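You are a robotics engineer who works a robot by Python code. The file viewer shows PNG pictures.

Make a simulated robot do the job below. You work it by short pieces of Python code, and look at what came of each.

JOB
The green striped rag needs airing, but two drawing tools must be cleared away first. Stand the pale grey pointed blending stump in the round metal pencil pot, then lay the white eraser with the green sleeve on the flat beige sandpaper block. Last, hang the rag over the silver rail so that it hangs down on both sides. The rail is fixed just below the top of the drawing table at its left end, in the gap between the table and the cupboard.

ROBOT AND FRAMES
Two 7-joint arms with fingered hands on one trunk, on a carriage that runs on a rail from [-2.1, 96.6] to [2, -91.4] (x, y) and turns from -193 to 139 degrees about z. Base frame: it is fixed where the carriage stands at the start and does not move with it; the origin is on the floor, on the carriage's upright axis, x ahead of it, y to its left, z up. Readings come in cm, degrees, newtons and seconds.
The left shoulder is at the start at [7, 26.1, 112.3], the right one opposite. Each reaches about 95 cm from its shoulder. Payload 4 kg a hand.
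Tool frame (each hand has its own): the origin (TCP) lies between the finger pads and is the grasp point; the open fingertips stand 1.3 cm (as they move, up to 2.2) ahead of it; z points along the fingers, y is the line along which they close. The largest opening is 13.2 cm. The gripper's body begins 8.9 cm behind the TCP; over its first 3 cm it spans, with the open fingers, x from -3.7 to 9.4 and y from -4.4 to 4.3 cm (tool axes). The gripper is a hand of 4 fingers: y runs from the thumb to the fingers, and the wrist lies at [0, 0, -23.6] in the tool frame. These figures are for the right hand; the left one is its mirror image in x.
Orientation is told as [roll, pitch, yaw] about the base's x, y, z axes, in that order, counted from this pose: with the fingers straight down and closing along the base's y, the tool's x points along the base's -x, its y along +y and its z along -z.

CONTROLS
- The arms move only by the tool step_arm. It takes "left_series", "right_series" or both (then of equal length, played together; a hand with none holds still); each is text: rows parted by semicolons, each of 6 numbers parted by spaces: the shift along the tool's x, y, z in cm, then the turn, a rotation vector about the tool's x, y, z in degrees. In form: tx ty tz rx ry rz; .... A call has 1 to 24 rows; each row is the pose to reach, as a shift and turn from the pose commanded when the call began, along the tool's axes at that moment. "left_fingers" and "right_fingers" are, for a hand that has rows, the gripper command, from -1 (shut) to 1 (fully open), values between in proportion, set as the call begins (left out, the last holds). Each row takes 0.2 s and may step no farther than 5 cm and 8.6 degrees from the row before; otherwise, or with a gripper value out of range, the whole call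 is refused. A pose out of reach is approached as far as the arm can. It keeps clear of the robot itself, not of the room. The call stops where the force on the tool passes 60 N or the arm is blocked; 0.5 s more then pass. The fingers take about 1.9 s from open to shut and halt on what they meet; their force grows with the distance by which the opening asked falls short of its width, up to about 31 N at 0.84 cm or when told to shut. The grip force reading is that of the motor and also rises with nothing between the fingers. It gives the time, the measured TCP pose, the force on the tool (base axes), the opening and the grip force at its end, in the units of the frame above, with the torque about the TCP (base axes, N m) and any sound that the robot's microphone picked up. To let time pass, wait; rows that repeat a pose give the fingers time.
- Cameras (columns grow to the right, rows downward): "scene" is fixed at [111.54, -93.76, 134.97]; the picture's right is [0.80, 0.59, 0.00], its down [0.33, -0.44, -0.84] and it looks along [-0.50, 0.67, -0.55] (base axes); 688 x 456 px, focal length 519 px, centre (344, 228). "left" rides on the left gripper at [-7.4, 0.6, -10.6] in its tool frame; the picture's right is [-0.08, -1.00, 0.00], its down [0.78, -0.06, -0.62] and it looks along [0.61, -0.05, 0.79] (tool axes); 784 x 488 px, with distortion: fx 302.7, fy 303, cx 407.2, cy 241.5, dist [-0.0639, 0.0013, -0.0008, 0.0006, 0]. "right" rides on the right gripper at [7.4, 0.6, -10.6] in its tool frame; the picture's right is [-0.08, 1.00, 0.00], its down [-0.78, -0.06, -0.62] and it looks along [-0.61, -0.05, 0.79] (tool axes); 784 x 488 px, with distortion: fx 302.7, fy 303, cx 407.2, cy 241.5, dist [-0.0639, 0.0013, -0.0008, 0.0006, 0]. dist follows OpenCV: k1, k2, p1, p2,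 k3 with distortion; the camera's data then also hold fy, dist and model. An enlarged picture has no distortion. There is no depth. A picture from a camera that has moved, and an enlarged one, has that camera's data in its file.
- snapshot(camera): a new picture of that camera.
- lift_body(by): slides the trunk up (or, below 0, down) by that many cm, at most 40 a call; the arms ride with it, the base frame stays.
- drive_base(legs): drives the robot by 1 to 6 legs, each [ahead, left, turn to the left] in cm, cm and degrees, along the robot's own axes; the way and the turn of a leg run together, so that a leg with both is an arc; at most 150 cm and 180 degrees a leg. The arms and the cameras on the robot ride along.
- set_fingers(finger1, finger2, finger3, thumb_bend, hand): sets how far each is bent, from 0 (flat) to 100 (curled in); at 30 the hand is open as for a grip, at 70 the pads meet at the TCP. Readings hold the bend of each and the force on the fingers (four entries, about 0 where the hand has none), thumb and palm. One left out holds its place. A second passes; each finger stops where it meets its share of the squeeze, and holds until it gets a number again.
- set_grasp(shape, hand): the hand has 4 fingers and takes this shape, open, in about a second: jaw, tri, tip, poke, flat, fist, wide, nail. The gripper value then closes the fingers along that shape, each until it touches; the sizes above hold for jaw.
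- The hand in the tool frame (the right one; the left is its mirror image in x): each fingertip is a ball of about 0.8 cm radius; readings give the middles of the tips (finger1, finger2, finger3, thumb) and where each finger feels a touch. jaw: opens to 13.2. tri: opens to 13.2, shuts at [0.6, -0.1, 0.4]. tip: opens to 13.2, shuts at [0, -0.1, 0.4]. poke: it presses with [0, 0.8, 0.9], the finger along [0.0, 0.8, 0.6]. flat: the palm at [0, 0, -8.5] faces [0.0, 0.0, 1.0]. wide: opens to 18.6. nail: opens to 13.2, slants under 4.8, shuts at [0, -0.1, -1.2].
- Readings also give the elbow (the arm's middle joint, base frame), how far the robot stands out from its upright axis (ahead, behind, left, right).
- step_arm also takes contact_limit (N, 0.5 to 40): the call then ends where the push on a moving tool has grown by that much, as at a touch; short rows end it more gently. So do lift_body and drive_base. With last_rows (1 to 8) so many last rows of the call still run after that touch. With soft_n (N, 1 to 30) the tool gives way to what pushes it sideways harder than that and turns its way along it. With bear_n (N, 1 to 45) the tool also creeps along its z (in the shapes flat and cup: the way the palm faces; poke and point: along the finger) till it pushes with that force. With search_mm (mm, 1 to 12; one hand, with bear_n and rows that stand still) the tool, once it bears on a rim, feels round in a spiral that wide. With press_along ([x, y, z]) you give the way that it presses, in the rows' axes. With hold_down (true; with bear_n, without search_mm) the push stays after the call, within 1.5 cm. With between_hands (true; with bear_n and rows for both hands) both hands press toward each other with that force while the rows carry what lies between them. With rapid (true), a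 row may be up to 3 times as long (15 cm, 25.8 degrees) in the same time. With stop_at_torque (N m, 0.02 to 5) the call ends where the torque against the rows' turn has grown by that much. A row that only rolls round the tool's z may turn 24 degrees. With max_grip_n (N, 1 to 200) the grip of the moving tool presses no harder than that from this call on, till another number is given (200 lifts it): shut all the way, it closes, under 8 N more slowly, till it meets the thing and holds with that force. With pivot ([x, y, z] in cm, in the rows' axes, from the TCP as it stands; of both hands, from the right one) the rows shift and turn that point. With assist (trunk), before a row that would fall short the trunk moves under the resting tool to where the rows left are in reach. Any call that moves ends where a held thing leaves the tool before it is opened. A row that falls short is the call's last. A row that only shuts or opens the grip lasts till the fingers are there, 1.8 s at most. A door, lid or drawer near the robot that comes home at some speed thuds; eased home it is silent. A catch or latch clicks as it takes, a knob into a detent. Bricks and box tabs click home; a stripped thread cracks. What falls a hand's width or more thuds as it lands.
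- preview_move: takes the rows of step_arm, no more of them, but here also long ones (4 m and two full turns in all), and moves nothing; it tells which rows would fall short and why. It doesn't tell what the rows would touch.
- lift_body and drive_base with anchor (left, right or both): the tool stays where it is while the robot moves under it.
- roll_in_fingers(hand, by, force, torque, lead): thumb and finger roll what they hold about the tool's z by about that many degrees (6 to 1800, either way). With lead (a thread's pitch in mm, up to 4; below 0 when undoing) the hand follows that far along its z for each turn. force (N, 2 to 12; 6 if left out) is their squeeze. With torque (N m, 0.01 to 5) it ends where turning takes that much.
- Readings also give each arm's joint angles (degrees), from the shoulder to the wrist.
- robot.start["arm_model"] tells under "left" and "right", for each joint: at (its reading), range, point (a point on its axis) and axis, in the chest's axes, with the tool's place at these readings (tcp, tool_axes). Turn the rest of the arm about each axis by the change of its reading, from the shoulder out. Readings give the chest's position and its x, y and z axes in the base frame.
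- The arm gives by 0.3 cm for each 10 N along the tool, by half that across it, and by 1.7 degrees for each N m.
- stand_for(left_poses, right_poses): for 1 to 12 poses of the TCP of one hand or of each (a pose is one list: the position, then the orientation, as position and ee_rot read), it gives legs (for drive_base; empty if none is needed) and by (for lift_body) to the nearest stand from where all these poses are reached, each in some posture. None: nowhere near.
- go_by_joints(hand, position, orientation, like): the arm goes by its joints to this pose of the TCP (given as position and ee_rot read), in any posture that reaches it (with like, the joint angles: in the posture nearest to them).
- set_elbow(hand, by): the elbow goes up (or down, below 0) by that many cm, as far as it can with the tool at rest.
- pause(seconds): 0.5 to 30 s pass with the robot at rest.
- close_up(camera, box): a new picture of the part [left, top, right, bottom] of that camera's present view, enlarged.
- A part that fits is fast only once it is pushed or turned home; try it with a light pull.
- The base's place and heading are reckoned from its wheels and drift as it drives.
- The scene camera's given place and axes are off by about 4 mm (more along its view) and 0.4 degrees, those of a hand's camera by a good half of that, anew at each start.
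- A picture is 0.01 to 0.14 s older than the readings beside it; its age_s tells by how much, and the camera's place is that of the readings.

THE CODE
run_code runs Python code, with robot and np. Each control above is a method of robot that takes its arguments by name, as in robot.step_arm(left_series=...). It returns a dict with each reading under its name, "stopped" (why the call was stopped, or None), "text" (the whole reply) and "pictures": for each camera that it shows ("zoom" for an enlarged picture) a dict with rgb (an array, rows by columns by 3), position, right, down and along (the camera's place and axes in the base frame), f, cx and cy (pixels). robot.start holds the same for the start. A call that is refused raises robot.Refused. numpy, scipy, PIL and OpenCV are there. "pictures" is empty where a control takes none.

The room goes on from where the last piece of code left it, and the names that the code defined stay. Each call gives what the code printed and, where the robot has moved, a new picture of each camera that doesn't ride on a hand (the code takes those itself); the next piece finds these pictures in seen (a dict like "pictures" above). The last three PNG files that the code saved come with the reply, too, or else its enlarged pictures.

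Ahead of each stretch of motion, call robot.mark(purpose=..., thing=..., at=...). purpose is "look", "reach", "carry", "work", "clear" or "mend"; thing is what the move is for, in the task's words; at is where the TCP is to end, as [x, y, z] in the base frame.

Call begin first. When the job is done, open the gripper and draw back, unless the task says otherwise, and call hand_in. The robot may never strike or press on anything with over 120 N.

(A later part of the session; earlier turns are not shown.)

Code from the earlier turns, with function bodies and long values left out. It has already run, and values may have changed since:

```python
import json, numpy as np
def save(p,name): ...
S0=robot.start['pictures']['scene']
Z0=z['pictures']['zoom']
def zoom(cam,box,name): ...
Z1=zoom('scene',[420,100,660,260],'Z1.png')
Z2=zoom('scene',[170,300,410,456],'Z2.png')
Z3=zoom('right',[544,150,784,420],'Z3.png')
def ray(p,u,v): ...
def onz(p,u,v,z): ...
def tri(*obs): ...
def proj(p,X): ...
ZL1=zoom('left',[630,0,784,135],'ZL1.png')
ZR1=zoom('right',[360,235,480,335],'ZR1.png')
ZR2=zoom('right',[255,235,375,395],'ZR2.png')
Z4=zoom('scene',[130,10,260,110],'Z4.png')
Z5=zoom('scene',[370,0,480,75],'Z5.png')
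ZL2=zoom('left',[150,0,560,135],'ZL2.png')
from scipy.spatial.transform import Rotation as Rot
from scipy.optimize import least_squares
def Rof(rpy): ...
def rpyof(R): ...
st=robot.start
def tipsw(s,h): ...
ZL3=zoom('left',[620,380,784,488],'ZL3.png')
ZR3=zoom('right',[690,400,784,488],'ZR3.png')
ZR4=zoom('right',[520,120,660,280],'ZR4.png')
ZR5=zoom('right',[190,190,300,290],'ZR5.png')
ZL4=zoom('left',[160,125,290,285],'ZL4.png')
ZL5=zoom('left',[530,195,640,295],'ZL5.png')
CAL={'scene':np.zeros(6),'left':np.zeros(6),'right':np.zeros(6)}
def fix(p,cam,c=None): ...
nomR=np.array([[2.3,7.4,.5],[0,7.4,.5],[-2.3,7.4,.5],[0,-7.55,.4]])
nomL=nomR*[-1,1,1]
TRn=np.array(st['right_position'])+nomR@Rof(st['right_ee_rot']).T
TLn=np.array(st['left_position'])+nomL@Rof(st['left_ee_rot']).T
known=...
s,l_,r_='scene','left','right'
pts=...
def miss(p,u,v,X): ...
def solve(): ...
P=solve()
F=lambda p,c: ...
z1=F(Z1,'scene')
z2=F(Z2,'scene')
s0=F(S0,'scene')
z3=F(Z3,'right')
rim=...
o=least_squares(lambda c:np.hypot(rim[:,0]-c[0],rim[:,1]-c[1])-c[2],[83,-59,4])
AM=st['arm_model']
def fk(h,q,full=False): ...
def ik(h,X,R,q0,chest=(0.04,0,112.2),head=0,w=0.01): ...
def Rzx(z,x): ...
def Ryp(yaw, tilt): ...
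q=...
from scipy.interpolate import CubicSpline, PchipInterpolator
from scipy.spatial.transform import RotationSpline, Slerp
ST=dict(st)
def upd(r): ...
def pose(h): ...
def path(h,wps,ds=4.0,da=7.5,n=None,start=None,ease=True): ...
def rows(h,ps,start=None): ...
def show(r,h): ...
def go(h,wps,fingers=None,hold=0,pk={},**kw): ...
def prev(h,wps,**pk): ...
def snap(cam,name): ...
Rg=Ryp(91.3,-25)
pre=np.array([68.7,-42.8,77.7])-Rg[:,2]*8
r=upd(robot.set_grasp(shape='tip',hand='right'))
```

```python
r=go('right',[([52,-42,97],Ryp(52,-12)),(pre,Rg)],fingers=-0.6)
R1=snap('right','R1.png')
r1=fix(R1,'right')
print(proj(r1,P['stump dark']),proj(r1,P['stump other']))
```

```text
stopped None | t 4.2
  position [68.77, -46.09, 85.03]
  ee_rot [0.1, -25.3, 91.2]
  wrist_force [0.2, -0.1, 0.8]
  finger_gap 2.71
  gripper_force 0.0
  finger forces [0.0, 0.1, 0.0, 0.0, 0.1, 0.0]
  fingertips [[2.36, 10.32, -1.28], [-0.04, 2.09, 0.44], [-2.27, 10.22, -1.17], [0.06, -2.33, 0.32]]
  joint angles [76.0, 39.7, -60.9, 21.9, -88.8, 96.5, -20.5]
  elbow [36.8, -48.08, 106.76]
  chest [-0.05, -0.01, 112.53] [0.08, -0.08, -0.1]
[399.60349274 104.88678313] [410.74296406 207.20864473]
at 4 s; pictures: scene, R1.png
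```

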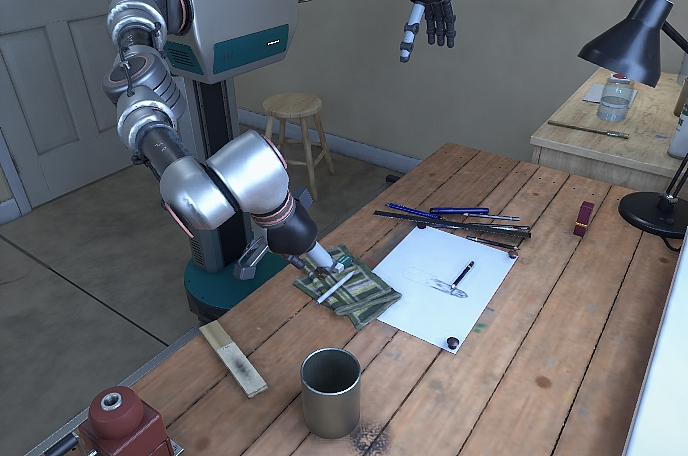

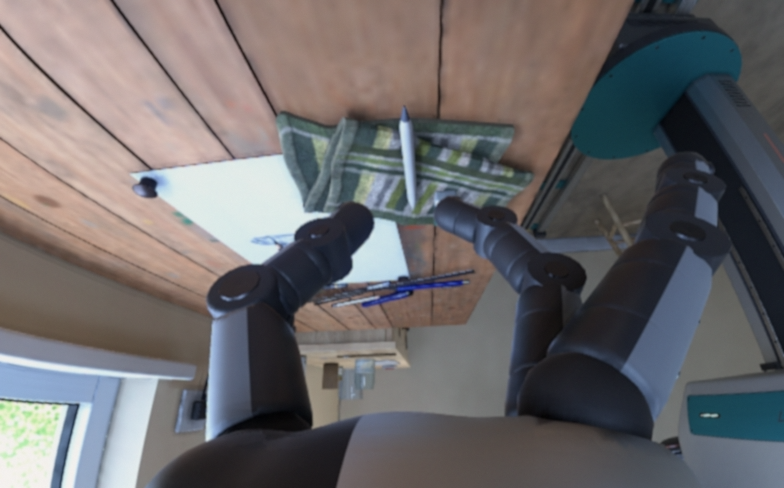

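```python
ZR6=zoom('right',[320,90,500,240],'ZR6.png')
ZR7=zoom('right',[270,300,490,420],'ZR7.png')
Z6=zoom('scene',[270,225,420,345],'Z6.png')
z=fix(ZR6,'right')
for n in('stump dark','stump other','er1','er2','ragB-x-y','ragT+x-y','ragB+x-y'): print(n,proj(z,P[n]).round(0))
T=tipsw(ST,'right');print(T.round(2))
print(proj(z,T[1]),proj(z,T[3]));z=fix(Z6,'scene');print(proj(z,T[1]),proj(z,T[3]))
```

```text
stump dark [358.  52.]
stump other [394. 384.]
er1 [533. 357.]
er2 [467. 358.]
ragB-x-y [718. 117.]
ragT+x-y [171.  97.]
ragB+x-y [-44.  73.]
[[ 58.51 -48.99  85.19]
 [ 66.68 -45.91  84.65]
 [ 58.52 -44.76  87.07]
 [ 71.1  -45.96  84.71]]
[515.77672917 399.87434796] [203.60889275 418.29247167]
[171.20038288 147.93033178] [253.01377314 186.87565315]
at 4 s; pictures: ZR6.png, ZR7.png, Z6.png
```

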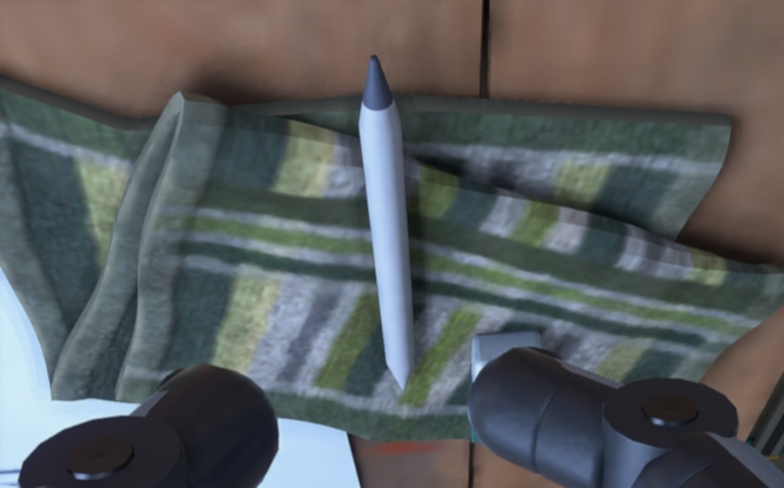

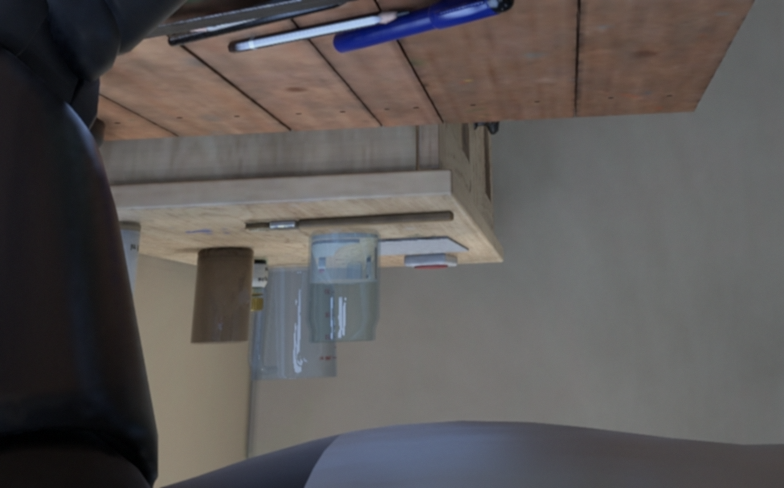

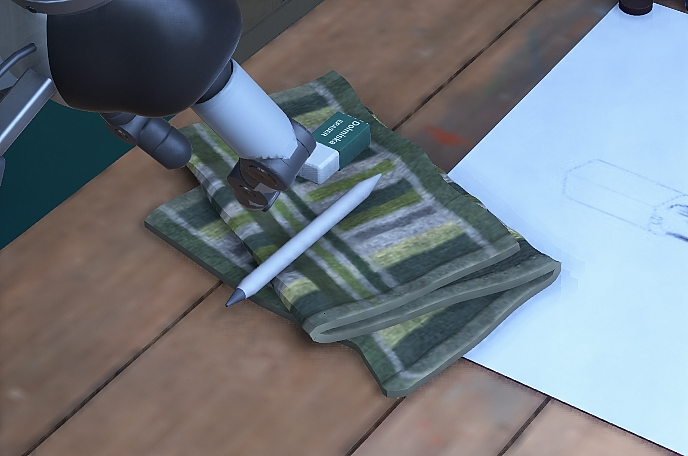

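```python
pts['stump dark'].append((r_,ZR6,374,55));pts['stump other'].append((r_,ZR6,403,389));pts['ragB-x-y'].append((r_,ZR6,729,118));pts['ragT+x-y'].append((r_,ZR6,181,95))
pts['tcorner'].append((r_,ZR7,694,110));pts['cup'].append((r_,ZR7,451,195))
known+= [('right',ZR6,T[1],522,402,.1),('right',ZR6,T[3],224,418,.1)]
P=solve()
z=fix(ZR6,'right')
a=onz(z,374,55,P['stump dark'][2]);b=onz(z,403,389,P['stump other'][2]);print(a,b)
g=a+(b-a)*2.6/np.linalg.norm(b-a);print(g)
tgt=g+[0,0,0.36]-Rg@np.array([0,-0.12,0.38]);print(tgt)
robot.mark(purpose='reach',thing='blending stump',at=list(tgt.round(1)))
r=go('right',[(tgt-Rg[:,2]*1.2,Rg),(tgt,Rg)],pk=dict(ds=1.8))
ZR8=zoom('right',[300,130,520,290],'ZR8.png');Z7=zoom('scene',[270,225,420,345],'Z7.png')
print(tipsw(ST,'right').round(2))
```

```text
{'scene': array([-0.44,  0.21, -0.26, -0.31, -0.17,  0.1 ]), 'left': array([-0.03, -0.18, -0.03, -0.17, -0.14,  0.16]), 'right': array([ 0.01,  0.16, -0.41,  0.14,  0.23, -0.04])} 0.4486902773454436
stump dark (array([ 68.58, -45.26,  76.54]), [0.04, 0.04, 0.01, 0.06])
stump other (array([ 68.33, -33.25,  76.08]), [0.09, 0.02, 0.08, 0.1])
er1 (array([ 64.52, -35.41,  76.79]), [0.02, 0.05, 0.04])
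er2 (array([ 66.31, -35.45,  76.73]), [0.06, 0.02, 0.05])
er3 (array([ 66.3 , -31.21,  76.85]), [0.06, 0.09, 0.09])
er4 (array([ 64.45, -31.29,  76.92]), [0.05, 0.05, 0.02])
ragT-x-y (array([ 58.02, -37.02,  75.71]), [0.07, 0.05, 0.09])
ragT-x+y (array([ 61.48, -27.8 ,  76.01]), [0.09, 0.06, 0.11])
ragT+x-y (array([ 72.4 , -44.2 ,  76.09]), [0.05, 0.08, 0.06, 0.02])
ragB-x-y (array([ 60.88, -42.03,  75.26]), [0.07, 0.01, 0.03, 0.04])
ragB+x-y (array([ 76.71, -44.42,  75.31]), [0.01, 0.01])
ragB+x+y (array([ 78.72, -33.8 ,  76.07]), [0.03, 0.03])
ragT+x+y (array([ 76.71, -34.07,  76.4 ]), [0.01, 0.01])
blka (array([ 56.44, -59.63,  75.49]), [0.04, 0.04])
blkb (array([ 57.2 , -56.59,  75.41]), [0.06, 0.06])
blkc (array([ 73.24, -61.54,  75.85]), [0.01, 0.01])
blkd (array([ 72.37, -64.37,  75.94]), [0.01, 0.01])
blkm1 (array([ 62.61, -61.41,  75.89]), [0.05, 0.05])
blkm2 (array([ 63.3 , -58.47,  75.67]), [0.01, 0.01])
pot (array([ 83.5 , -59.6 ,  83.87]), [0.07, 0.07])
cup (array([75.44, 35.55, 79.99]), [0.06, 0.07, 0.11])
tcorner (array([55.02, 29.94, 75.  ]), [0.03, 0.08, 0.06, 0.07])
h1 (array([57.72, 23.26, 75.07]), [0.01, 0.03, 0.04])
h2 (array([62.23, 23.1 , 75.03]), [0.09, 0.05, 0.04])
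h3 (array([67.88, 23.16, 75.11]), [0.02, 0.01, 0.01])
h4 (array([72.71, 23.59, 74.95]), [0.02, 0.02])
brush (array([76.17, 46.83, 80.5 ]), [0.13, 0.13])
[ 68.52332743 -45.23264179  76.54      ] [ 68.27691458 -33.0867285   76.08      ]
[ 68.47062799 -42.63503819  76.44162142]
[ 68.35430234 -42.79831428  77.14601838]
stopped None | t 5.8
  position [68.4, -42.84, 77.15]
  ee_rot [-0.4, -24.7, 91.5]
  wrist_force [-0.4, 0.5, 0.3]
  finger_gap 2.71
  gripper_force 0.1
  finger forces [0.1, 0.1, 0.0, 0.0, 0.1, 0.0]
  fingertips [[2.36, 10.32, -1.28], [-0.04, 2.09, 0.44], [-2.27, 10.22, -1.17], [0.06, -2.33, 0.32]]
  joint angles [67.4, 38.9, -60.3, 27.4, -87.4, 88.2, -18.1]
  elbow [36.04, -47.89, 101.84]
  chest [-0.04, -0.04, 112.53] [0.08, -0.08, -0.1]
[[ 58.14 -45.76  77.26]
 [ 66.31 -42.67  76.75]
 [ 58.13 -41.51  79.1 ]
 [ 70.73 -42.71  76.85]]
at 6 s; pictures: scene, ZR8.png, Z7.png
```

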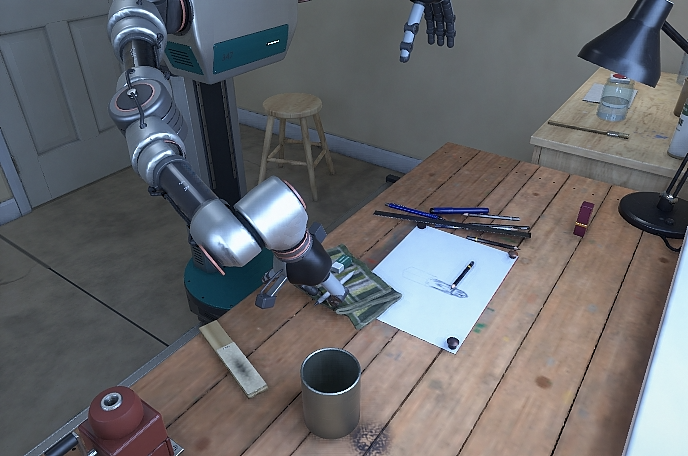

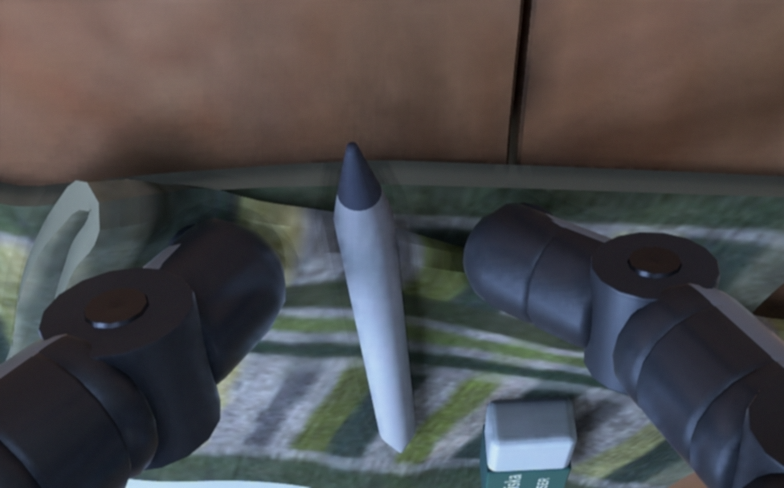

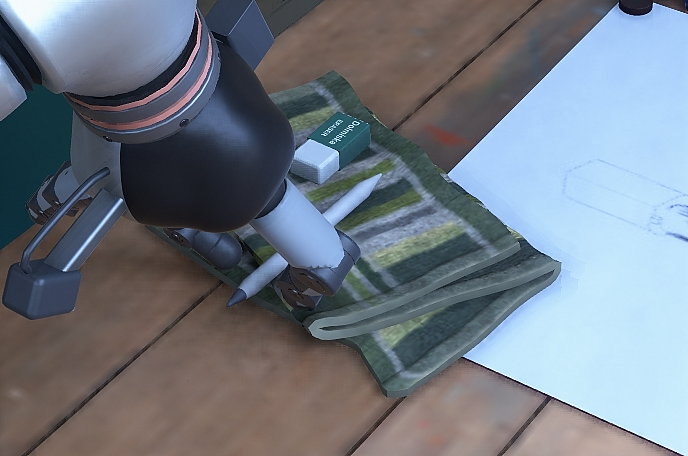

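```python
r=upd(robot.step_arm(right_series='0 0 0 0 0 0',right_fingers=-1,max_grip_n=9));show(r,'right')
ZR9=zoom('right',[300,130,520,290],'ZR9.png');Z8=zoom('scene',[270,225,420,345],'Z8.png')
```

```text
stopped None | t 7.5
  position [68.39, -42.87, 77.19]
  ee_rot [-0.3, -24.7, 91.5]
  wrist_force [1.1, -1.1, 1.5]
  finger_gap 0.02
  gripper_force 5.1
  finger forces [0.0, 0.0, 0.0, 0.0, 0.0, 0.1]
  fingertips [[2.3, 9.62, -0.67], [0.07, 0.28, 0.41], [-2.36, 9.58, -0.61], [-0.03, -0.82, 0.28]]
  joint angles [67.4, 39.0, -60.3, 27.5, -87.4, 88.3, -18.1]
  elbow [36.04, -47.89, 101.84]
  chest [-0.04, -0.04, 112.53] [0.08, -0.08, -0.1]
at 8 s; pictures: scene, ZR9.png, Z8.png
```

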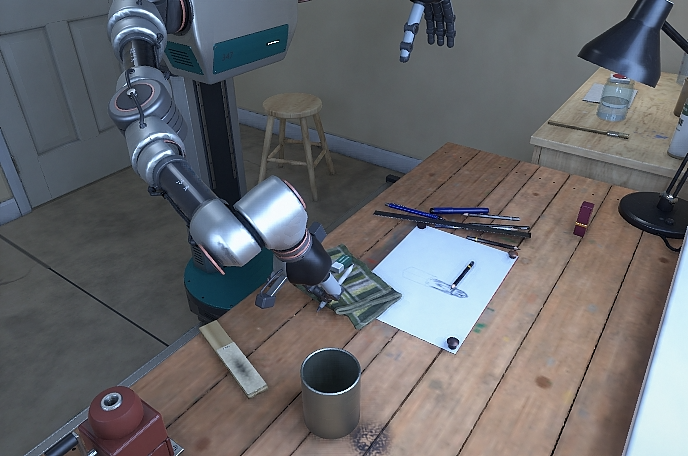

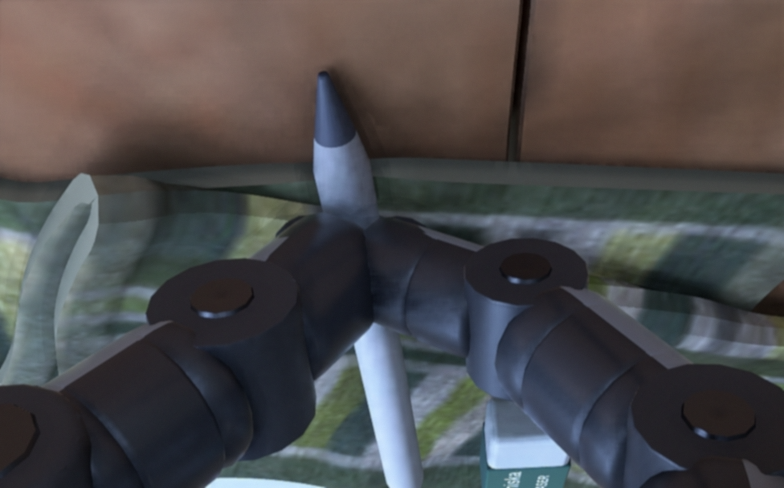

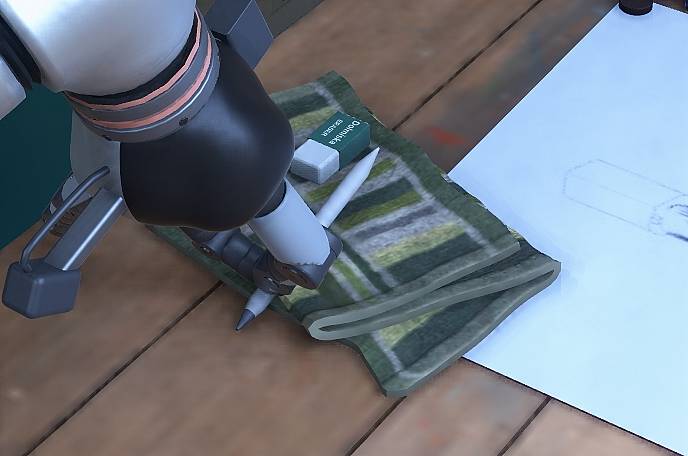

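```python
a0=tri((fix(ZR8,'right'),352,143),(fix(Z7,'scene'),228,307));b0=tri((fix(ZR8,'right'),401,452),(fix(Z7,'scene'),382,173));print(a0,b0)
a1=tri((fix(ZR9,'right'),323,71),(fix(Z8,'scene'),237,329));print(a1)
ZR10=zoom('right',[300,170,520,330],'ZR10.png')
Z9=zoom('scene',[300,260,380,320],'Z9.png')
T=tipsw(ST,'right');print(T.round(2),[proj(fix(Z9,'scene'),t).round(0) for t in T])
print(r['text'])
```

```text
(array([ 68.65, -45.18,  76.38]), [0.03, 0.03]) (array([ 68.35, -33.18,  76.08]), [0.04, 0.04])
(array([ 69.05, -45.1 ,  75.27]), [0.04, 0.04])
[[ 58.83 -45.47  76.79]
 [ 68.11 -42.77  76.79]
 [ 58.76 -41.21  78.68]
 [ 69.21 -42.71  76.95]] [array([-189.,  169.]), array([199., 265.]), array([-72.,  12.]), array([239., 277.])]
clock: 7.5
left_position: [59.5, 3.09, 106.82]
left_ee_rot: [0.0, 0.1, -0.1]
left_wrist_force: [-0.7, 0.3, 0.2]
left_mean force: [-0.19, 0.04, -0.06]
left_torque: [-0.01, -0.01, 0.02]
left_finger_gap: 13.17
left_gripper_force: 0.0
left_shape: jaw
left_bend: [30.0, 30.0, 30.0, 30.0]
left_finger forces: [0.1, 0.0, 0.0, 0.0, 0.0, 0.1]
left_fingertips: [[-2.28, 7.34, 0.53], [-0.02, 7.46, 0.44], [2.32, 7.41, 0.47], [0.04, -7.63, 0.37]]
left_joint angles: [102.7, 11.5, -81.2, 62.9, -83.8, 105.7, -36.8]
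left_elbow: [43.33, 30.5, 121.53]
right_position: [68.39, -42.87, 77.19]
right_ee_rot: [-0.3, -24.7, 91.5]
right_wrist_force: [1.1, -1.1, 1.5]
right_mean force: [-0.04, -0.04, 0.07]
right_torque: [0.04, -0.03, 0.02]
right_finger_gap: 0.02
right_gripper_force: 5.1
right_shape: tip
right_bend: [8.0, 72.0, 8.0, 71.0]
right_finger forces: [0.0, 0.0, 0.0, 0.0, 0.0, 0.1]
right_fingertips: [[2.3, 9.62, -0.67], [0.07, 0.28, 0.41], [-2.36, 9.58, -0.61], [-0.03, -0.82, 0.28]]
right_joint angles: [67.4, 39.0, -60.3, 27.5, -87.4, 88.3, -18.1]
right_elbow: [36.04, -47.89, 101.84]
right joints allow a turn about the tool's z of: [190.0, -150.0]
trunk travel left (down, up): [-60.0, 34.0]
robot x, y, heading: [0.08, -0.08, -0.1]
stands out: [74.0, 21.8, 117.8, 112.6]
chest position: [-0.04, -0.04, 112.53]
chest axes: [[1.0, 0.0, 0.0], [0.0, 1.0, 0.0], [0.0, 0.0, 1.0]]
at 8 s; pictures: ZR10.png, Z9.png
```

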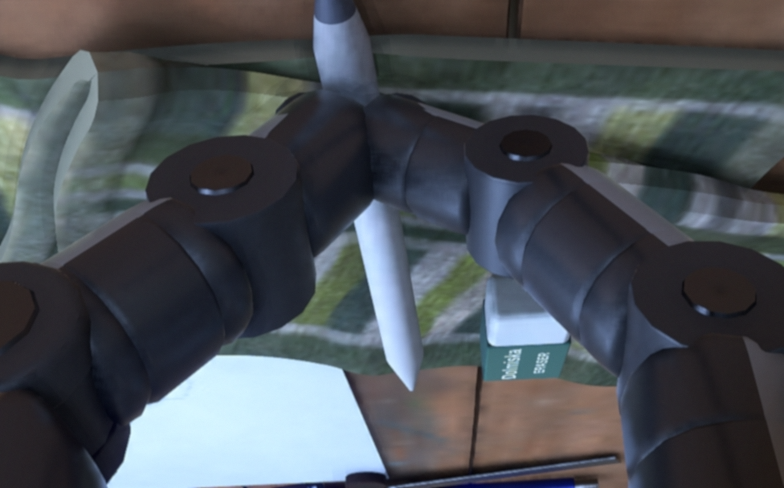

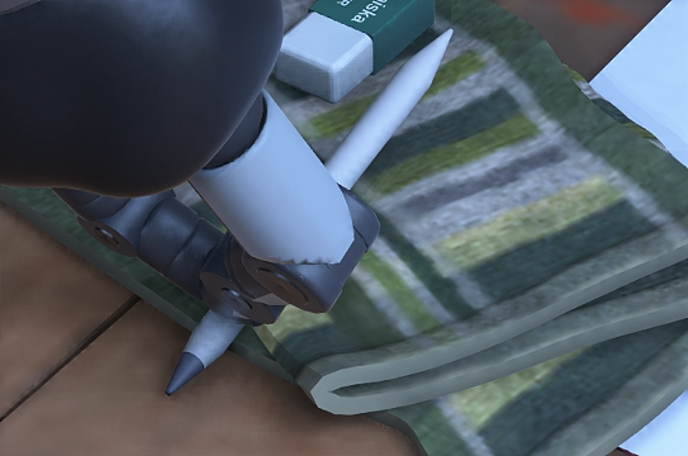

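```python
b1=tri((fix(ZR10,'right'),412,390),(fix(Z9,'scene'),451,30));print(b1)
a1=tri((fix(ZR9,'right'),323,71),(fix(Z9,'scene'),167,394));print(a1,np.linalg.norm(b1[0]-a1[0]))
for y in(-43.5,-42.7,-42,-41,-40,-39):
    f=lambda a,b:(a+(b-a)*(y-a[1])/(b[1]-a[1])).round(2)
    print(y,f(a0[0],b0[0]),f(a1[0],b1[0]))
print('crest',tri((fix(ZR10,'right'),85,52),(fix(Z9,'scene'),312,392)))
```

```text
(array([ 68.21, -33.37,  77.76]), [0.13, 0.13])
(array([ 69.06, -45.13,  75.26]), [0.07, 0.07]) 12.052804652859853
-43.5 [ 68.61 -43.5   76.34] [ 68.94 -43.5   75.61]
-42.7 [ 68.59 -42.7   76.32] [ 68.88 -42.7   75.78]
-42 [ 68.57 -42.    76.3 ] [ 68.83 -42.    75.93]
-41 [ 68.55 -41.    76.28] [ 68.76 -41.    76.14]
-40 [ 68.52 -40.    76.25] [ 68.69 -40.    76.35]
-39 [ 68.5  -39.    76.23] [ 68.62 -39.    76.56]
crest (array([ 72.36, -44.24,  76.28]), [0.08, 0.08])
at 8 s; pictures: none, as the robot has not moved
```

```python
robot.mark(purpose='mend',thing='blending stump',at=[68.5,-43.0,76.5])
Rg2=Rg@Rot.from_euler('x',-2,degrees=True).as_matrix()
p0,R0_=pose('right')
tg=np.array([68.5,-43.0,76.5])
ps=[(p0,R0_),(p0,R0_),((p0+tg)/2,Rg2),(tg,Rg2),(tg,Rg2),(tg,Rg2)]
r=upd(robot.step_arm(right_series=rows('right',ps),right_fingers=-0.66));show(r,'right');print(r.get('right_mean force'))
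ZR11=zoom('right',[300,140,520,320],'ZR11.png')
Z10=zoom('scene',[300,260,380,320],'Z10.png')
T=tipsw(ST,'right');print(T.round(2))
```

```text
stopped None | t 9.8
  position [68.75, -42.87, 76.85]
  ee_rot [1.7, -24.9, 91.5]
  wrist_force [0.1, 0.9, 7.8]
  finger_gap 2.26
  gripper_force 0.0
  finger forces [0.0, 0.0, 0.0, 0.0, 0.0, 0.0]
  fingertips [[2.28, 10.12, -1.14], [0.02, 1.94, 0.46], [-2.29, 10.21, -1.15], [0.03, -2.0, 0.29]]
  joint angles [69.9, 34.8, -61.5, 18.0, -88.2, 90.5, -23.0]
  elbow [37.83, -45.03, 102.94]
  chest [-0.07, 0.2, 112.47] [0.08, -0.08, -0.1]
[0.42, 0.3, 7.25]
[[ 58.74 -45.81  77.2 ]
 [ 66.79 -42.77  76.48]
 [ 58.54 -41.67  79.13]
 [ 70.74 -42.7   76.52]]
at 10 s; pictures: scene, ZR11.png, Z10.png
```

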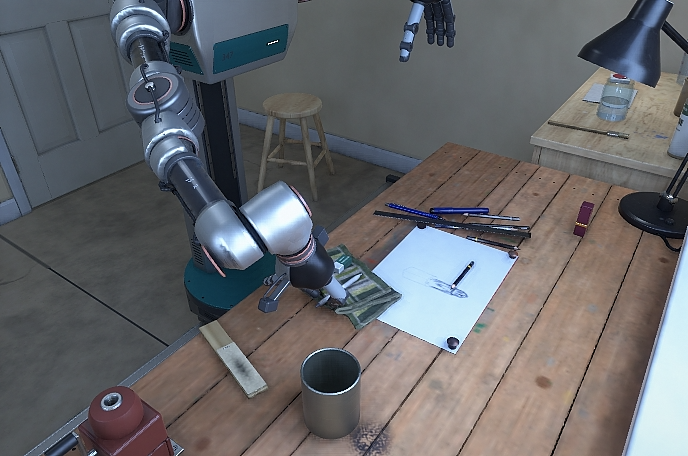

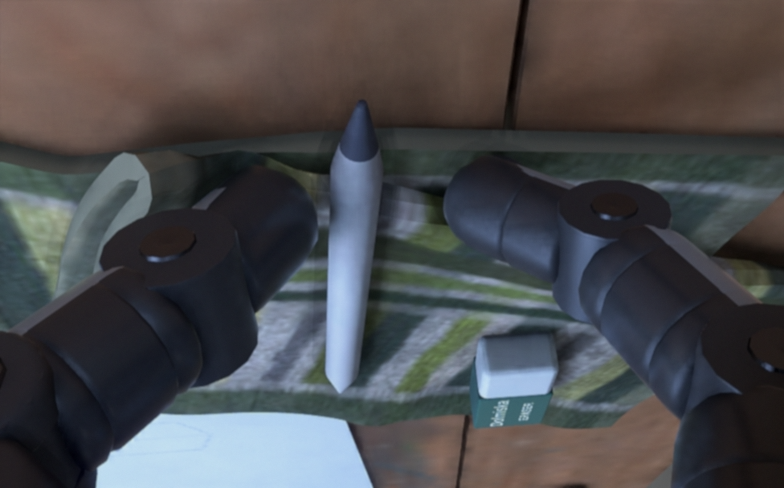

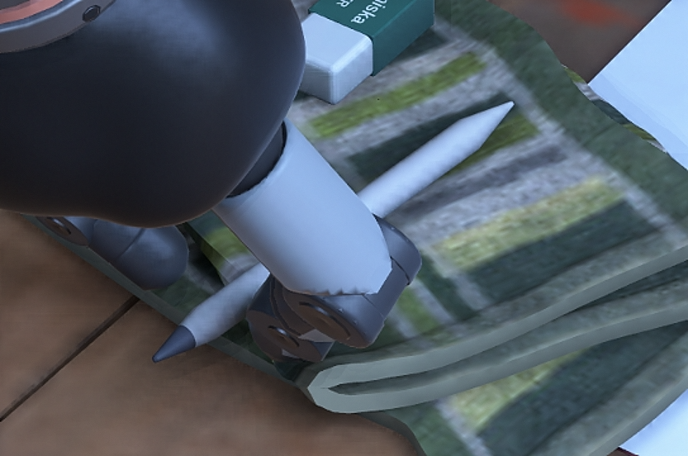

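```python
a2=tri((fix(ZR11,'right'),362,100),(fix(Z10,'scene'),153,359));b2=tri((fix(ZR11,'right'),339,392),(fix(Z10,'scene'),514,103));print(a2,b2)
for y in(-43.5,-42.75,-42): print(f(a2[0],b2[0]))
print([proj(fix(Z10,'scene'),t).round(0) for t in T],[proj(fix(ZR11,'right'),t).round(0) for t in T])
print(tri((fix(ZR11,'right'),497,207),(fix(Z10,'scene'),156,256)))
```

```text
(array([ 68.74, -45.2 ,  76.12]), [0.02, 0.02]) (array([ 70.02, -33.26,  76.27]), [0.08, 0.08])
[ 68.92 -43.5   76.14]
[ 69.   -42.75  76.15]
[ 69.08 -42.    76.16]
[array([-203.,  162.]), array([154., 252.]), array([-94.,   3.]), array([295., 319.])] [array([1124.,   83.]), array([485., 202.]), array([995., 340.]), array([252., 222.])]
(array([ 66.65, -42.58,  76.35]), [0.14, 0.14])
at 10 s; pictures: none, as the robot has not moved
```

```python
sr=rows('right',[(pose('right')[0]+[0.2,0,0],pose('right')[1])]*6)
r=upd(robot.step_arm(right_series=sr,right_fingers=-1,max_grip_n=6));show(r,'right');print(r.get('right_mean force'))
ZR12=zoom('right',[300,140,520,320],'ZR12.png')
Z11=zoom('scene',[300,260,380,320],'Z11.png')
T=tipsw(ST,'right');print(T.round(2))
```

```text
stopped None | t 11.4
  position [68.8, -42.85, 76.77]
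  ee_rot [1.7, -24.9, 91.4]
  wrist_force [1.8, 0.9, 6.1]
  finger_gap 0.62
  gripper_force 5.7
  finger forces [0.1, 4.6, 0.0, 0.1, 4.3, 0.0]
  fingertips [[2.33, 9.26, -0.31], [-0.07, 0.78, 0.53], [-2.33, 9.63, -0.69], [0.0, -1.18, 0.29]]
  joint angles [70.4, 34.1, -61.6, 16.3, -88.4, 90.5, -23.8]
  elbow [37.72, -44.68, 103.01]
  chest [-0.04, 0.19, 112.46] [0.08, -0.08, -0.1]
  right_touch [None, [0.01, 0.26, 0.63], None, [0.11, -0.46, 0.65]]
[1.55, 0.07, 6.45]
[[ 59.61 -45.43  76.32]
 [ 68.   -42.59  76.34]
 [ 59.16 -41.38  78.64]
 [ 69.97 -42.68  76.48]]
at 11 s; pictures: scene, ZR12.png, Z11.png
```

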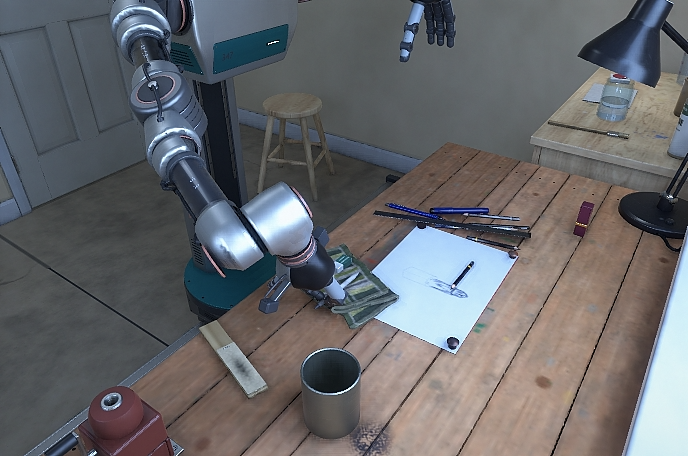

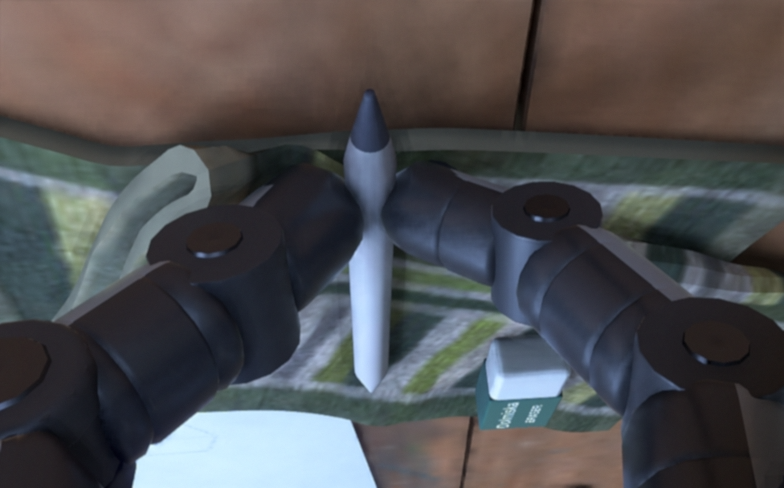

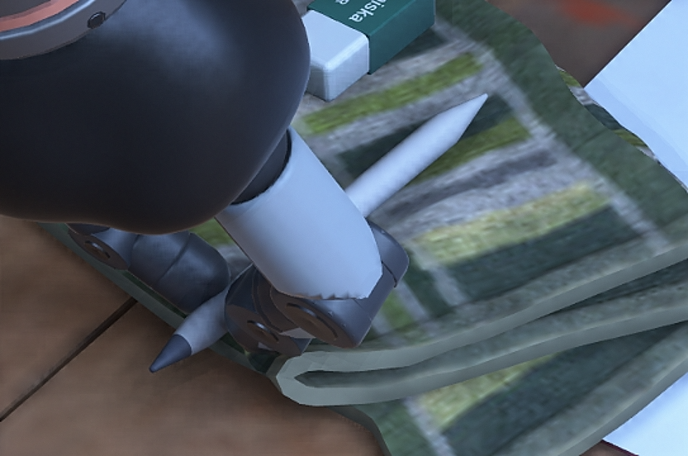

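```python
robot.mark(purpose='carry',thing='blending stump',at=[82,-59.5,86])
p0,R0_=pose('right')
ps=[(p0+[0,0,d],R0_) for d in(0.6,1.5,3,5)]
r=upd(robot.step_arm(right_series=rows('right',ps)));show(r,'right')
ZR13=zoom('right',[300,140,520,320],'ZR13.png')
Z12=zoom('scene',[280,230,400,320],'Z12.png')
```

```text
stopped None | t 12.7
  position [68.73, -43.01, 81.4]
  ee_rot [2.4, -25.1, 91.2]
  wrist_force [0.6, -0.2, 0.3]
  finger_gap 0.54
  gripper_force 6.0
  finger forces [0.1, 4.7, 0.0, 0.0, 4.4, 0.1]
  fingertips [[2.28, 8.29, 0.12], [-0.07, 0.78, 0.53], [-2.3, 7.76, 0.38], [0.0, -1.18, 0.29]]
  joint angles [73.0, 37.2, -61.9, 22.7, -88.3, 94.5, -18.7]
  elbow [37.44, -46.54, 104.61]
  chest [-0.02, 0.01, 112.5] [0.08, -0.08, -0.1]
  right_touch [None, [0.12, 0.23, 0.55], None, [0.12, -0.56, 0.64]]
at 13 s; pictures: scene, ZR13.png, Z12.png
```

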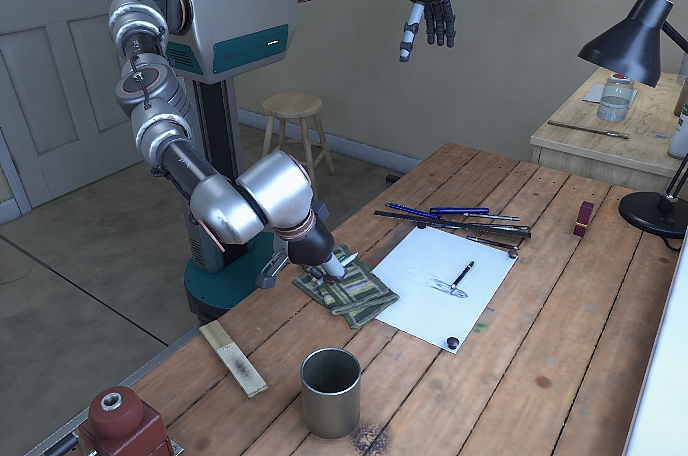

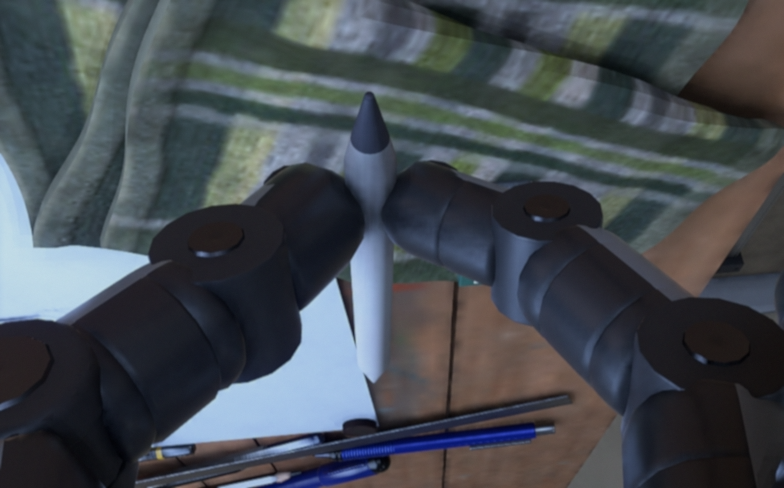

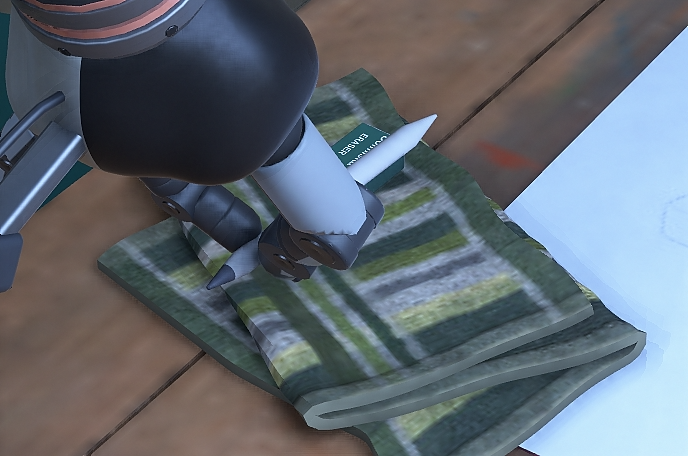

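```python
a3=tri((fix(ZR13,'right'),369,92),(fix(Z12,'scene'),207,288));b3=tri((fix(ZR13,'right'),374,382),(fix(Z12,'scene'),437,115));print(a3,b3)
p0,R0_=pose('right');sa=R0_.T@(a3[0]-p0);sb=R0_.T@(b3[0]-p0);print(sa.round(2),sb.round(2),np.linalg.norm(sa-sb))
z2=fix(Z2,'scene')
rim=np.array([onz(z2,u,v,83.9) for u,v in[(374,212),(547,212),(461,146),(461,281),(400,164),(522,261),(400,261),(522,164)]])
o=least_squares(lambda c:np.hypot(rim[:,0]-c[0],rim[:,1]-c[1])-c[2],[83,-59,4]);POT=o.x[:2];print('pot',o.x)
q=np.array(ST['right_joint angles'])
for yaw in(150,160,170):
  for T_ in(48,52):
    R=Ryp(yaw,T_);d=R@(sb-sa);d/=np.linalg.norm(d)
    hd=np.array([R[0,2],R[1,2],0]);hd/=np.linalg.norm(hd)
    tip=np.r_[POT,75.9]+hd*0.2;X=tip-R@sb
    qq,e,el=ik('right',X,R,q);qq2,e2,el2=ik('right',X+[0,0,10.5],R,q)
    print(yaw,T_,'lean',np.degrees(np.arccos(-d[2])).round(1),X.round(2),qq.round(0),round(e,2),qq2.round(0),round(e2,2))
```

```text
(array([ 68.82, -45.54,  80.74]), [0.03, 0.03]) (array([ 69.24, -33.46,  80.65]), [0.02, 0.02])
[ 2.57 -0.02 -0.48] [-8.32 -0.91  4.69] 12.087634177124983
pot [ 83.36919023 -59.55785694   3.80314112]
150 48 lean 17.1 [ 84.89 -61.48  85.22] [  78.   39.  -77.   25. -117.   39.  -65.] 0.0 [  87.   42.  -76.   31. -119.   49.  -66.] 0.0
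150 52 lean 13.3 [ 84.32 -61.16  85.34] [  78.   44.  -79.   35. -125.   38.  -54.] 0.0 [  86.   46.  -76.   41. -125.   48.  -57.] 0.0
160 48 lean 17.1 [ 85.2  -61.19  85.22] [  75.   40.  -69.   23. -107.   36.  -87.] 0.0 [  84.   44.  -70.   30. -111.   47.  -83.] 0.0
160 52 lean 13.3 [ 84.59 -60.97  85.34] [  73.   45.  -71.   33. -112.   33.  -77.] 0.0 [  82.   48.  -70.   39. -115.   44.  -76.] 0.0
170 48 lean 17.1 [ 85.46 -60.85  85.22] [  73.   39.  -60.   17.  -94.   37. -114.] 0.0 [  82.   43.  -63.   25. -101.   46. -104.] 0.0
170 52 lean 13.3 [ 84.81 -60.73  85.34] [  69.   44.  -59.   28.  -98.   33. -106.] 0.0 [  79.   48.  -63.   35. -103.   43.  -98.] 0.0
at 13 s; pictures: none, as the robot has not moved
```

```python
Rp=Ryp(152,55);d=Rp@(sb-sa);d/=np.linalg.norm(d);print(d)
hd=-d[:2]/np.linalg.norm(d[:2])
tipF=np.r_[POT+hd*0.6,76.0];XF=tipF-Rp@sb;XA=XF+[0,0,10.3]-np.r_[hd*0.6,0];print(XF,XA)
w=[([72,-48,91],Ryp(115,5)),([80,-56.5,96.5],Ryp(142,42)),(XA,Rp)]
for p,R in path('right',w): print(p.round(1),(p+R@sb).round(1),np.hypot(*((p+R@sb)[:2]-POT)).round(1))
prev('right',w)
r=go('right',w)
ZR14=zoom('right',[250,110,570,370],'ZR14.png')
Z13=zoom('scene',[230,230,450,440],'Z13.png')
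```

```text
[-0.11247713  0.14320414 -0.98328097]
[ 84.13387358 -61.26662429  85.50472809] [ 83.76326297 -60.79476862  95.80472809]
[ 68.9 -43.4  82.5] [ 69.1 -33.9  81.3] 29.4
[ 69.4 -44.2  84.6] [ 68.9 -34.9  82.5] 28.6
[ 69.9 -45.1  86.6] [ 68.8 -36.1  83.6] 27.6
[ 70.6 -46.1  88.4] [ 68.9 -37.5  84.5] 26.4
[ 71.3 -47.1  89.9] [ 69.2 -39.   85.2] 24.9
[ 72.1 -48.2  91.2] [ 69.6 -40.8  85.7] 23.3
[ 73.1 -49.3  92.4] [ 70.4 -42.6  86.1] 21.4
[ 74.2 -50.5  93.6] [ 71.5 -44.5  86.6] 19.2
[ 75.5 -51.8  94.7] [ 72.8 -46.6  87.1] 16.7
[ 76.8 -53.2  95.6] [ 74.3 -48.7  87.4] 14.1
[ 78.3 -54.6  96.2] [ 76.  -51.   87.6] 11.3
[ 79.7 -56.2  96.5] [ 77.8 -53.4  87.5] 8.3
[ 81.2 -57.9  96.4] [ 79.8 -55.8  87.2] 5.2
[ 82.9 -59.8  96.1] [ 82.2 -58.3  86.6] 1.8
[ 83.8 -60.8  95.8] [ 83.4 -59.6  86.3] 0.0
15 rows
every row is in reach
right fingertips at the last pose, as now bent (base frame): [[81.1, -68.8, 97.6], [83.7, -61.7, 95.6], [79.2, -67.2, 93.7], [84.5, -59.8, 95.7]]
stopped None | t 16.1
  position [83.55, -60.8, 95.85]
  ee_rot [0.0, 55.0, 152.1]
  wrist_force [-0.1, 0.2, -0.1]
  finger_gap 0.55
  gripper_force 5.8
  finger forces [0.0, 4.6, 0.1, 0.0, 4.0, 0.0]
  fingertips [[2.33, 8.21, 0.19], [0.0, 0.82, 0.39], [-2.3, 7.76, 0.38], [0.02, -1.06, 0.27]]
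  joint angles [85.4, 50.0, -79.2, 47.8, -126.7, 45.0, -53.0]
  elbow [33.26, -52.95, 110.89]
  chest [-0.0, 0.01, 112.51] [0.08, -0.08, -0.1]
  right_touch [None, [0.06, 0.2, 0.62], None, [0.15, -0.56, 0.65]]
at 16 s; pictures: scene, ZR14.png, Z13.png
```

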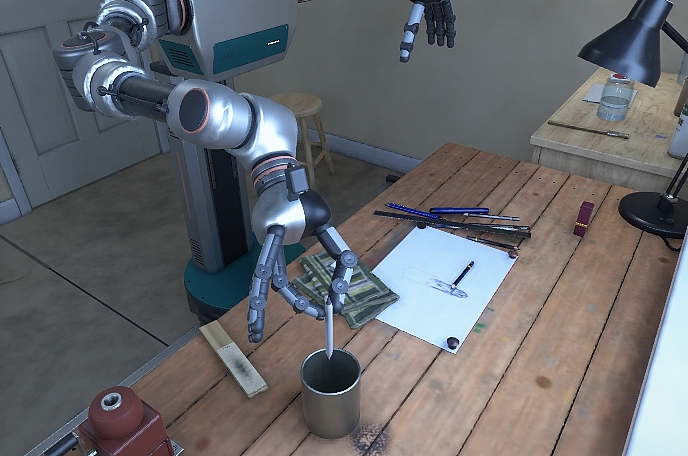

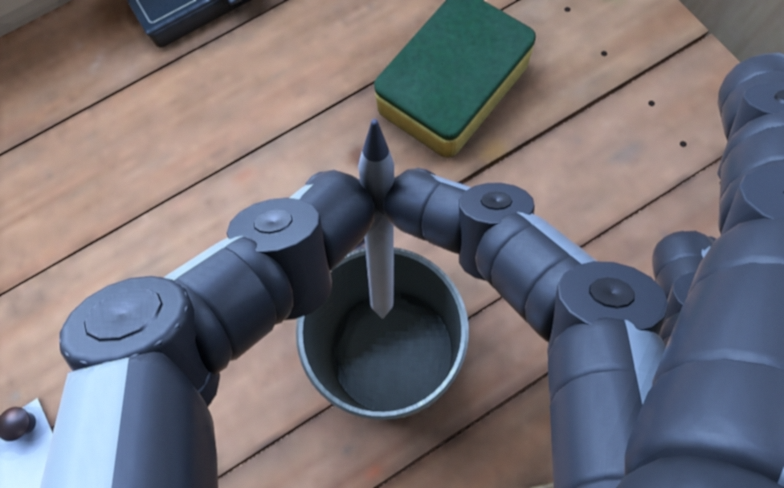

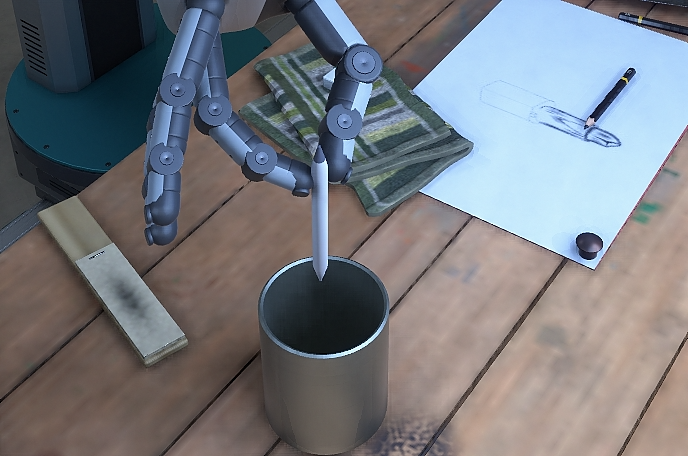

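```python
z=fix(ZR14,'right')
tp=tri((z,383,318),(fix(Z13,'scene'),321,281));print('tip',tp)
rp=[(298,330),(469,332),(384,418),(322,392),(445,392),(440,268)]
for zz in(83.5,83.9,84.3):
    rim=np.array([onz(z,u,v,zz) for u,v in rp])
    o=least_squares(lambda c:np.hypot(rim[:,0]-c[0],rim[:,1]-c[1])-c[2],[83,-59,4]);print(zz,o.x.round(2),o.fun.round(2))
p0,R0_=pose('right');print(R0_.T@(tp[0]-p0))
```

```text
tip (array([ 83.29, -59.8 ,  85.98]), [0.09, 0.09])
83.5 [ 83.26 -59.69   3.86] [ 0.02  0.   -0.01 -0.01  0.02 -0.01]
83.9 [ 83.19 -59.68   3.8 ] [ 0.02  0.   -0.01 -0.01  0.02 -0.01]
84.3 [ 83.12 -59.67   3.74] [ 0.02  0.   -0.01 -0.01  0.02 -0.01]
[-8.48522005 -0.76210388  5.08966977]
at 16 s; pictures: none, as the robot has not moved
```

```python
p0,R0_=pose('right');XF=p0+[0.3,-0.25,-10.3]
robot.mark(purpose='carry',thing='blending stump',at=list(XF.round(1)))
r=go('right',[(XF+[0,0,1.3],R0_)],pk=dict(ds=2.5))
r=go('right',[(XF,R0_)],pk=dict(n=2),contact_limit=2.5)
ZR15=zoom('right',[250,80,570,340],'ZR15.png')
Z14=zoom('scene',[250,300,410,440],'Z14.png')
```

```text
stopped None | t 17.4
  position [83.91, -61.1, 86.84]
  ee_rot [-0.3, 55.2, 151.8]
  wrist_force [0.4, -0.9, 0.3]
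  finger_gap 0.54
  gripper_force 6.2
  finger forces [0.0, 4.5, 0.0, 0.1, 4.0, 0.1]
  fingertips [[2.33, 8.21, 0.19], [0.0, 0.82, 0.39], [-2.3, 7.76, 0.38], [0.02, -1.06, 0.27]]
  joint angles [77.8, 46.7, -79.6, 41.4, -128.4, 35.9, -50.1]
  elbow [34.27, -50.96, 107.02]
  chest [-0.01, -0.01, 112.51] [0.08, -0.08, -0.1]
  right_touch [None, [0.08, 0.23, 0.61], None, [0.09, -0.52, 0.68]]
stopped None | t 18.3
  position [84.11, -60.96, 85.66]
  ee_rot [-0.1, 55.1, 151.9]
  wrist_force [-0.4, -0.5, 0.2]
  finger_gap 0.54
  gripper_force 6.4
  finger forces [0.1, 4.5, 0.0, 0.0, 4.2, 0.1]
  fingertips [[2.33, 8.21, 0.19], [0.0, 0.82, 0.39], [-2.3, 7.76, 0.38], [0.02, -1.06, 0.27]]
  joint angles [76.7, 46.2, -79.7, 40.7, -129.0, 34.9, -49.4]
  elbow [34.22, -51.1, 106.26]
  chest [-0.0, -0.0, 112.5] [0.08, -0.08, -0.1]
  right_touch [None, [0.13, 0.25, 0.59], None, [0.11, -0.47, 0.58]]
at 18 s; pictures: scene, ZR15.png, Z14.png
```

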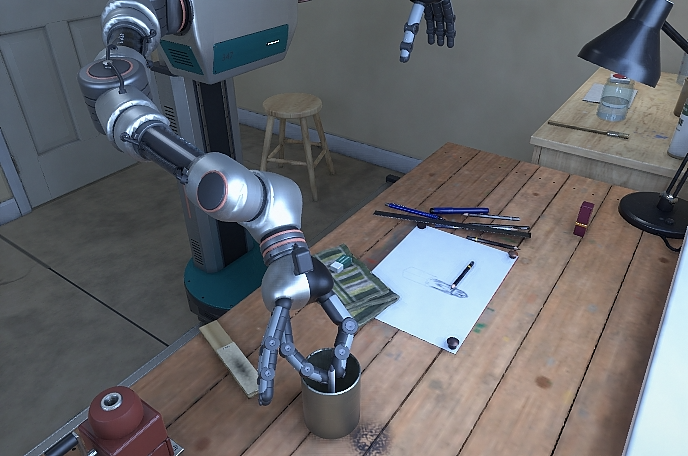

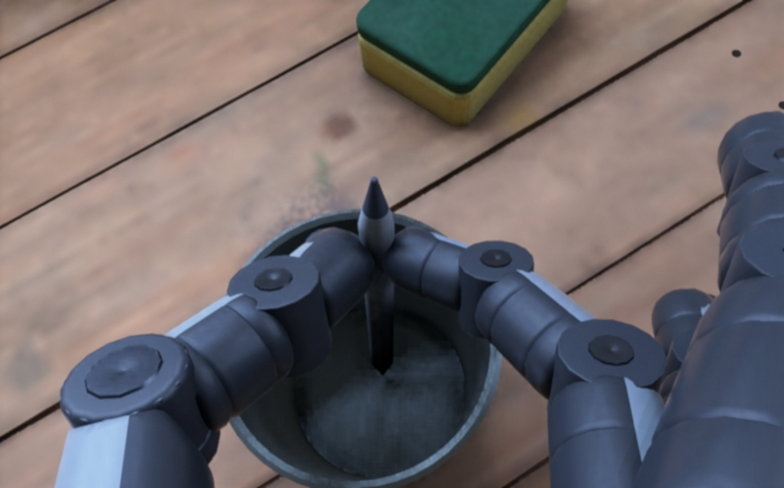

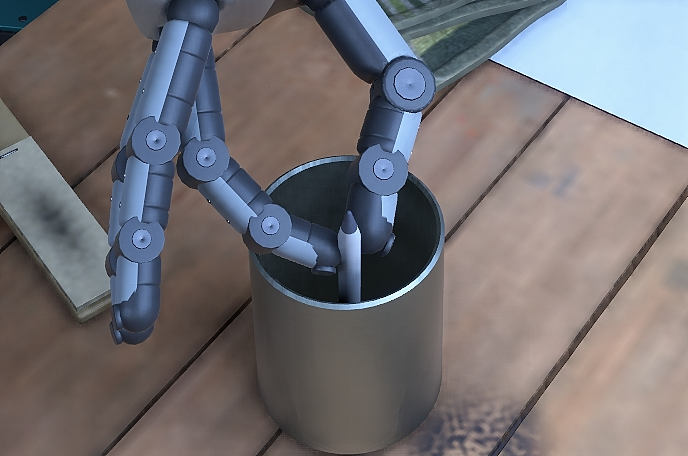

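```python
Z15=zoom('scene',[300,235,390,300],'Z15.png')
ZL6=zoom('left',[650,20,770,110],'ZL6.png')
```

```text
at 18 s; pictures: Z15.png, ZL6.png
```

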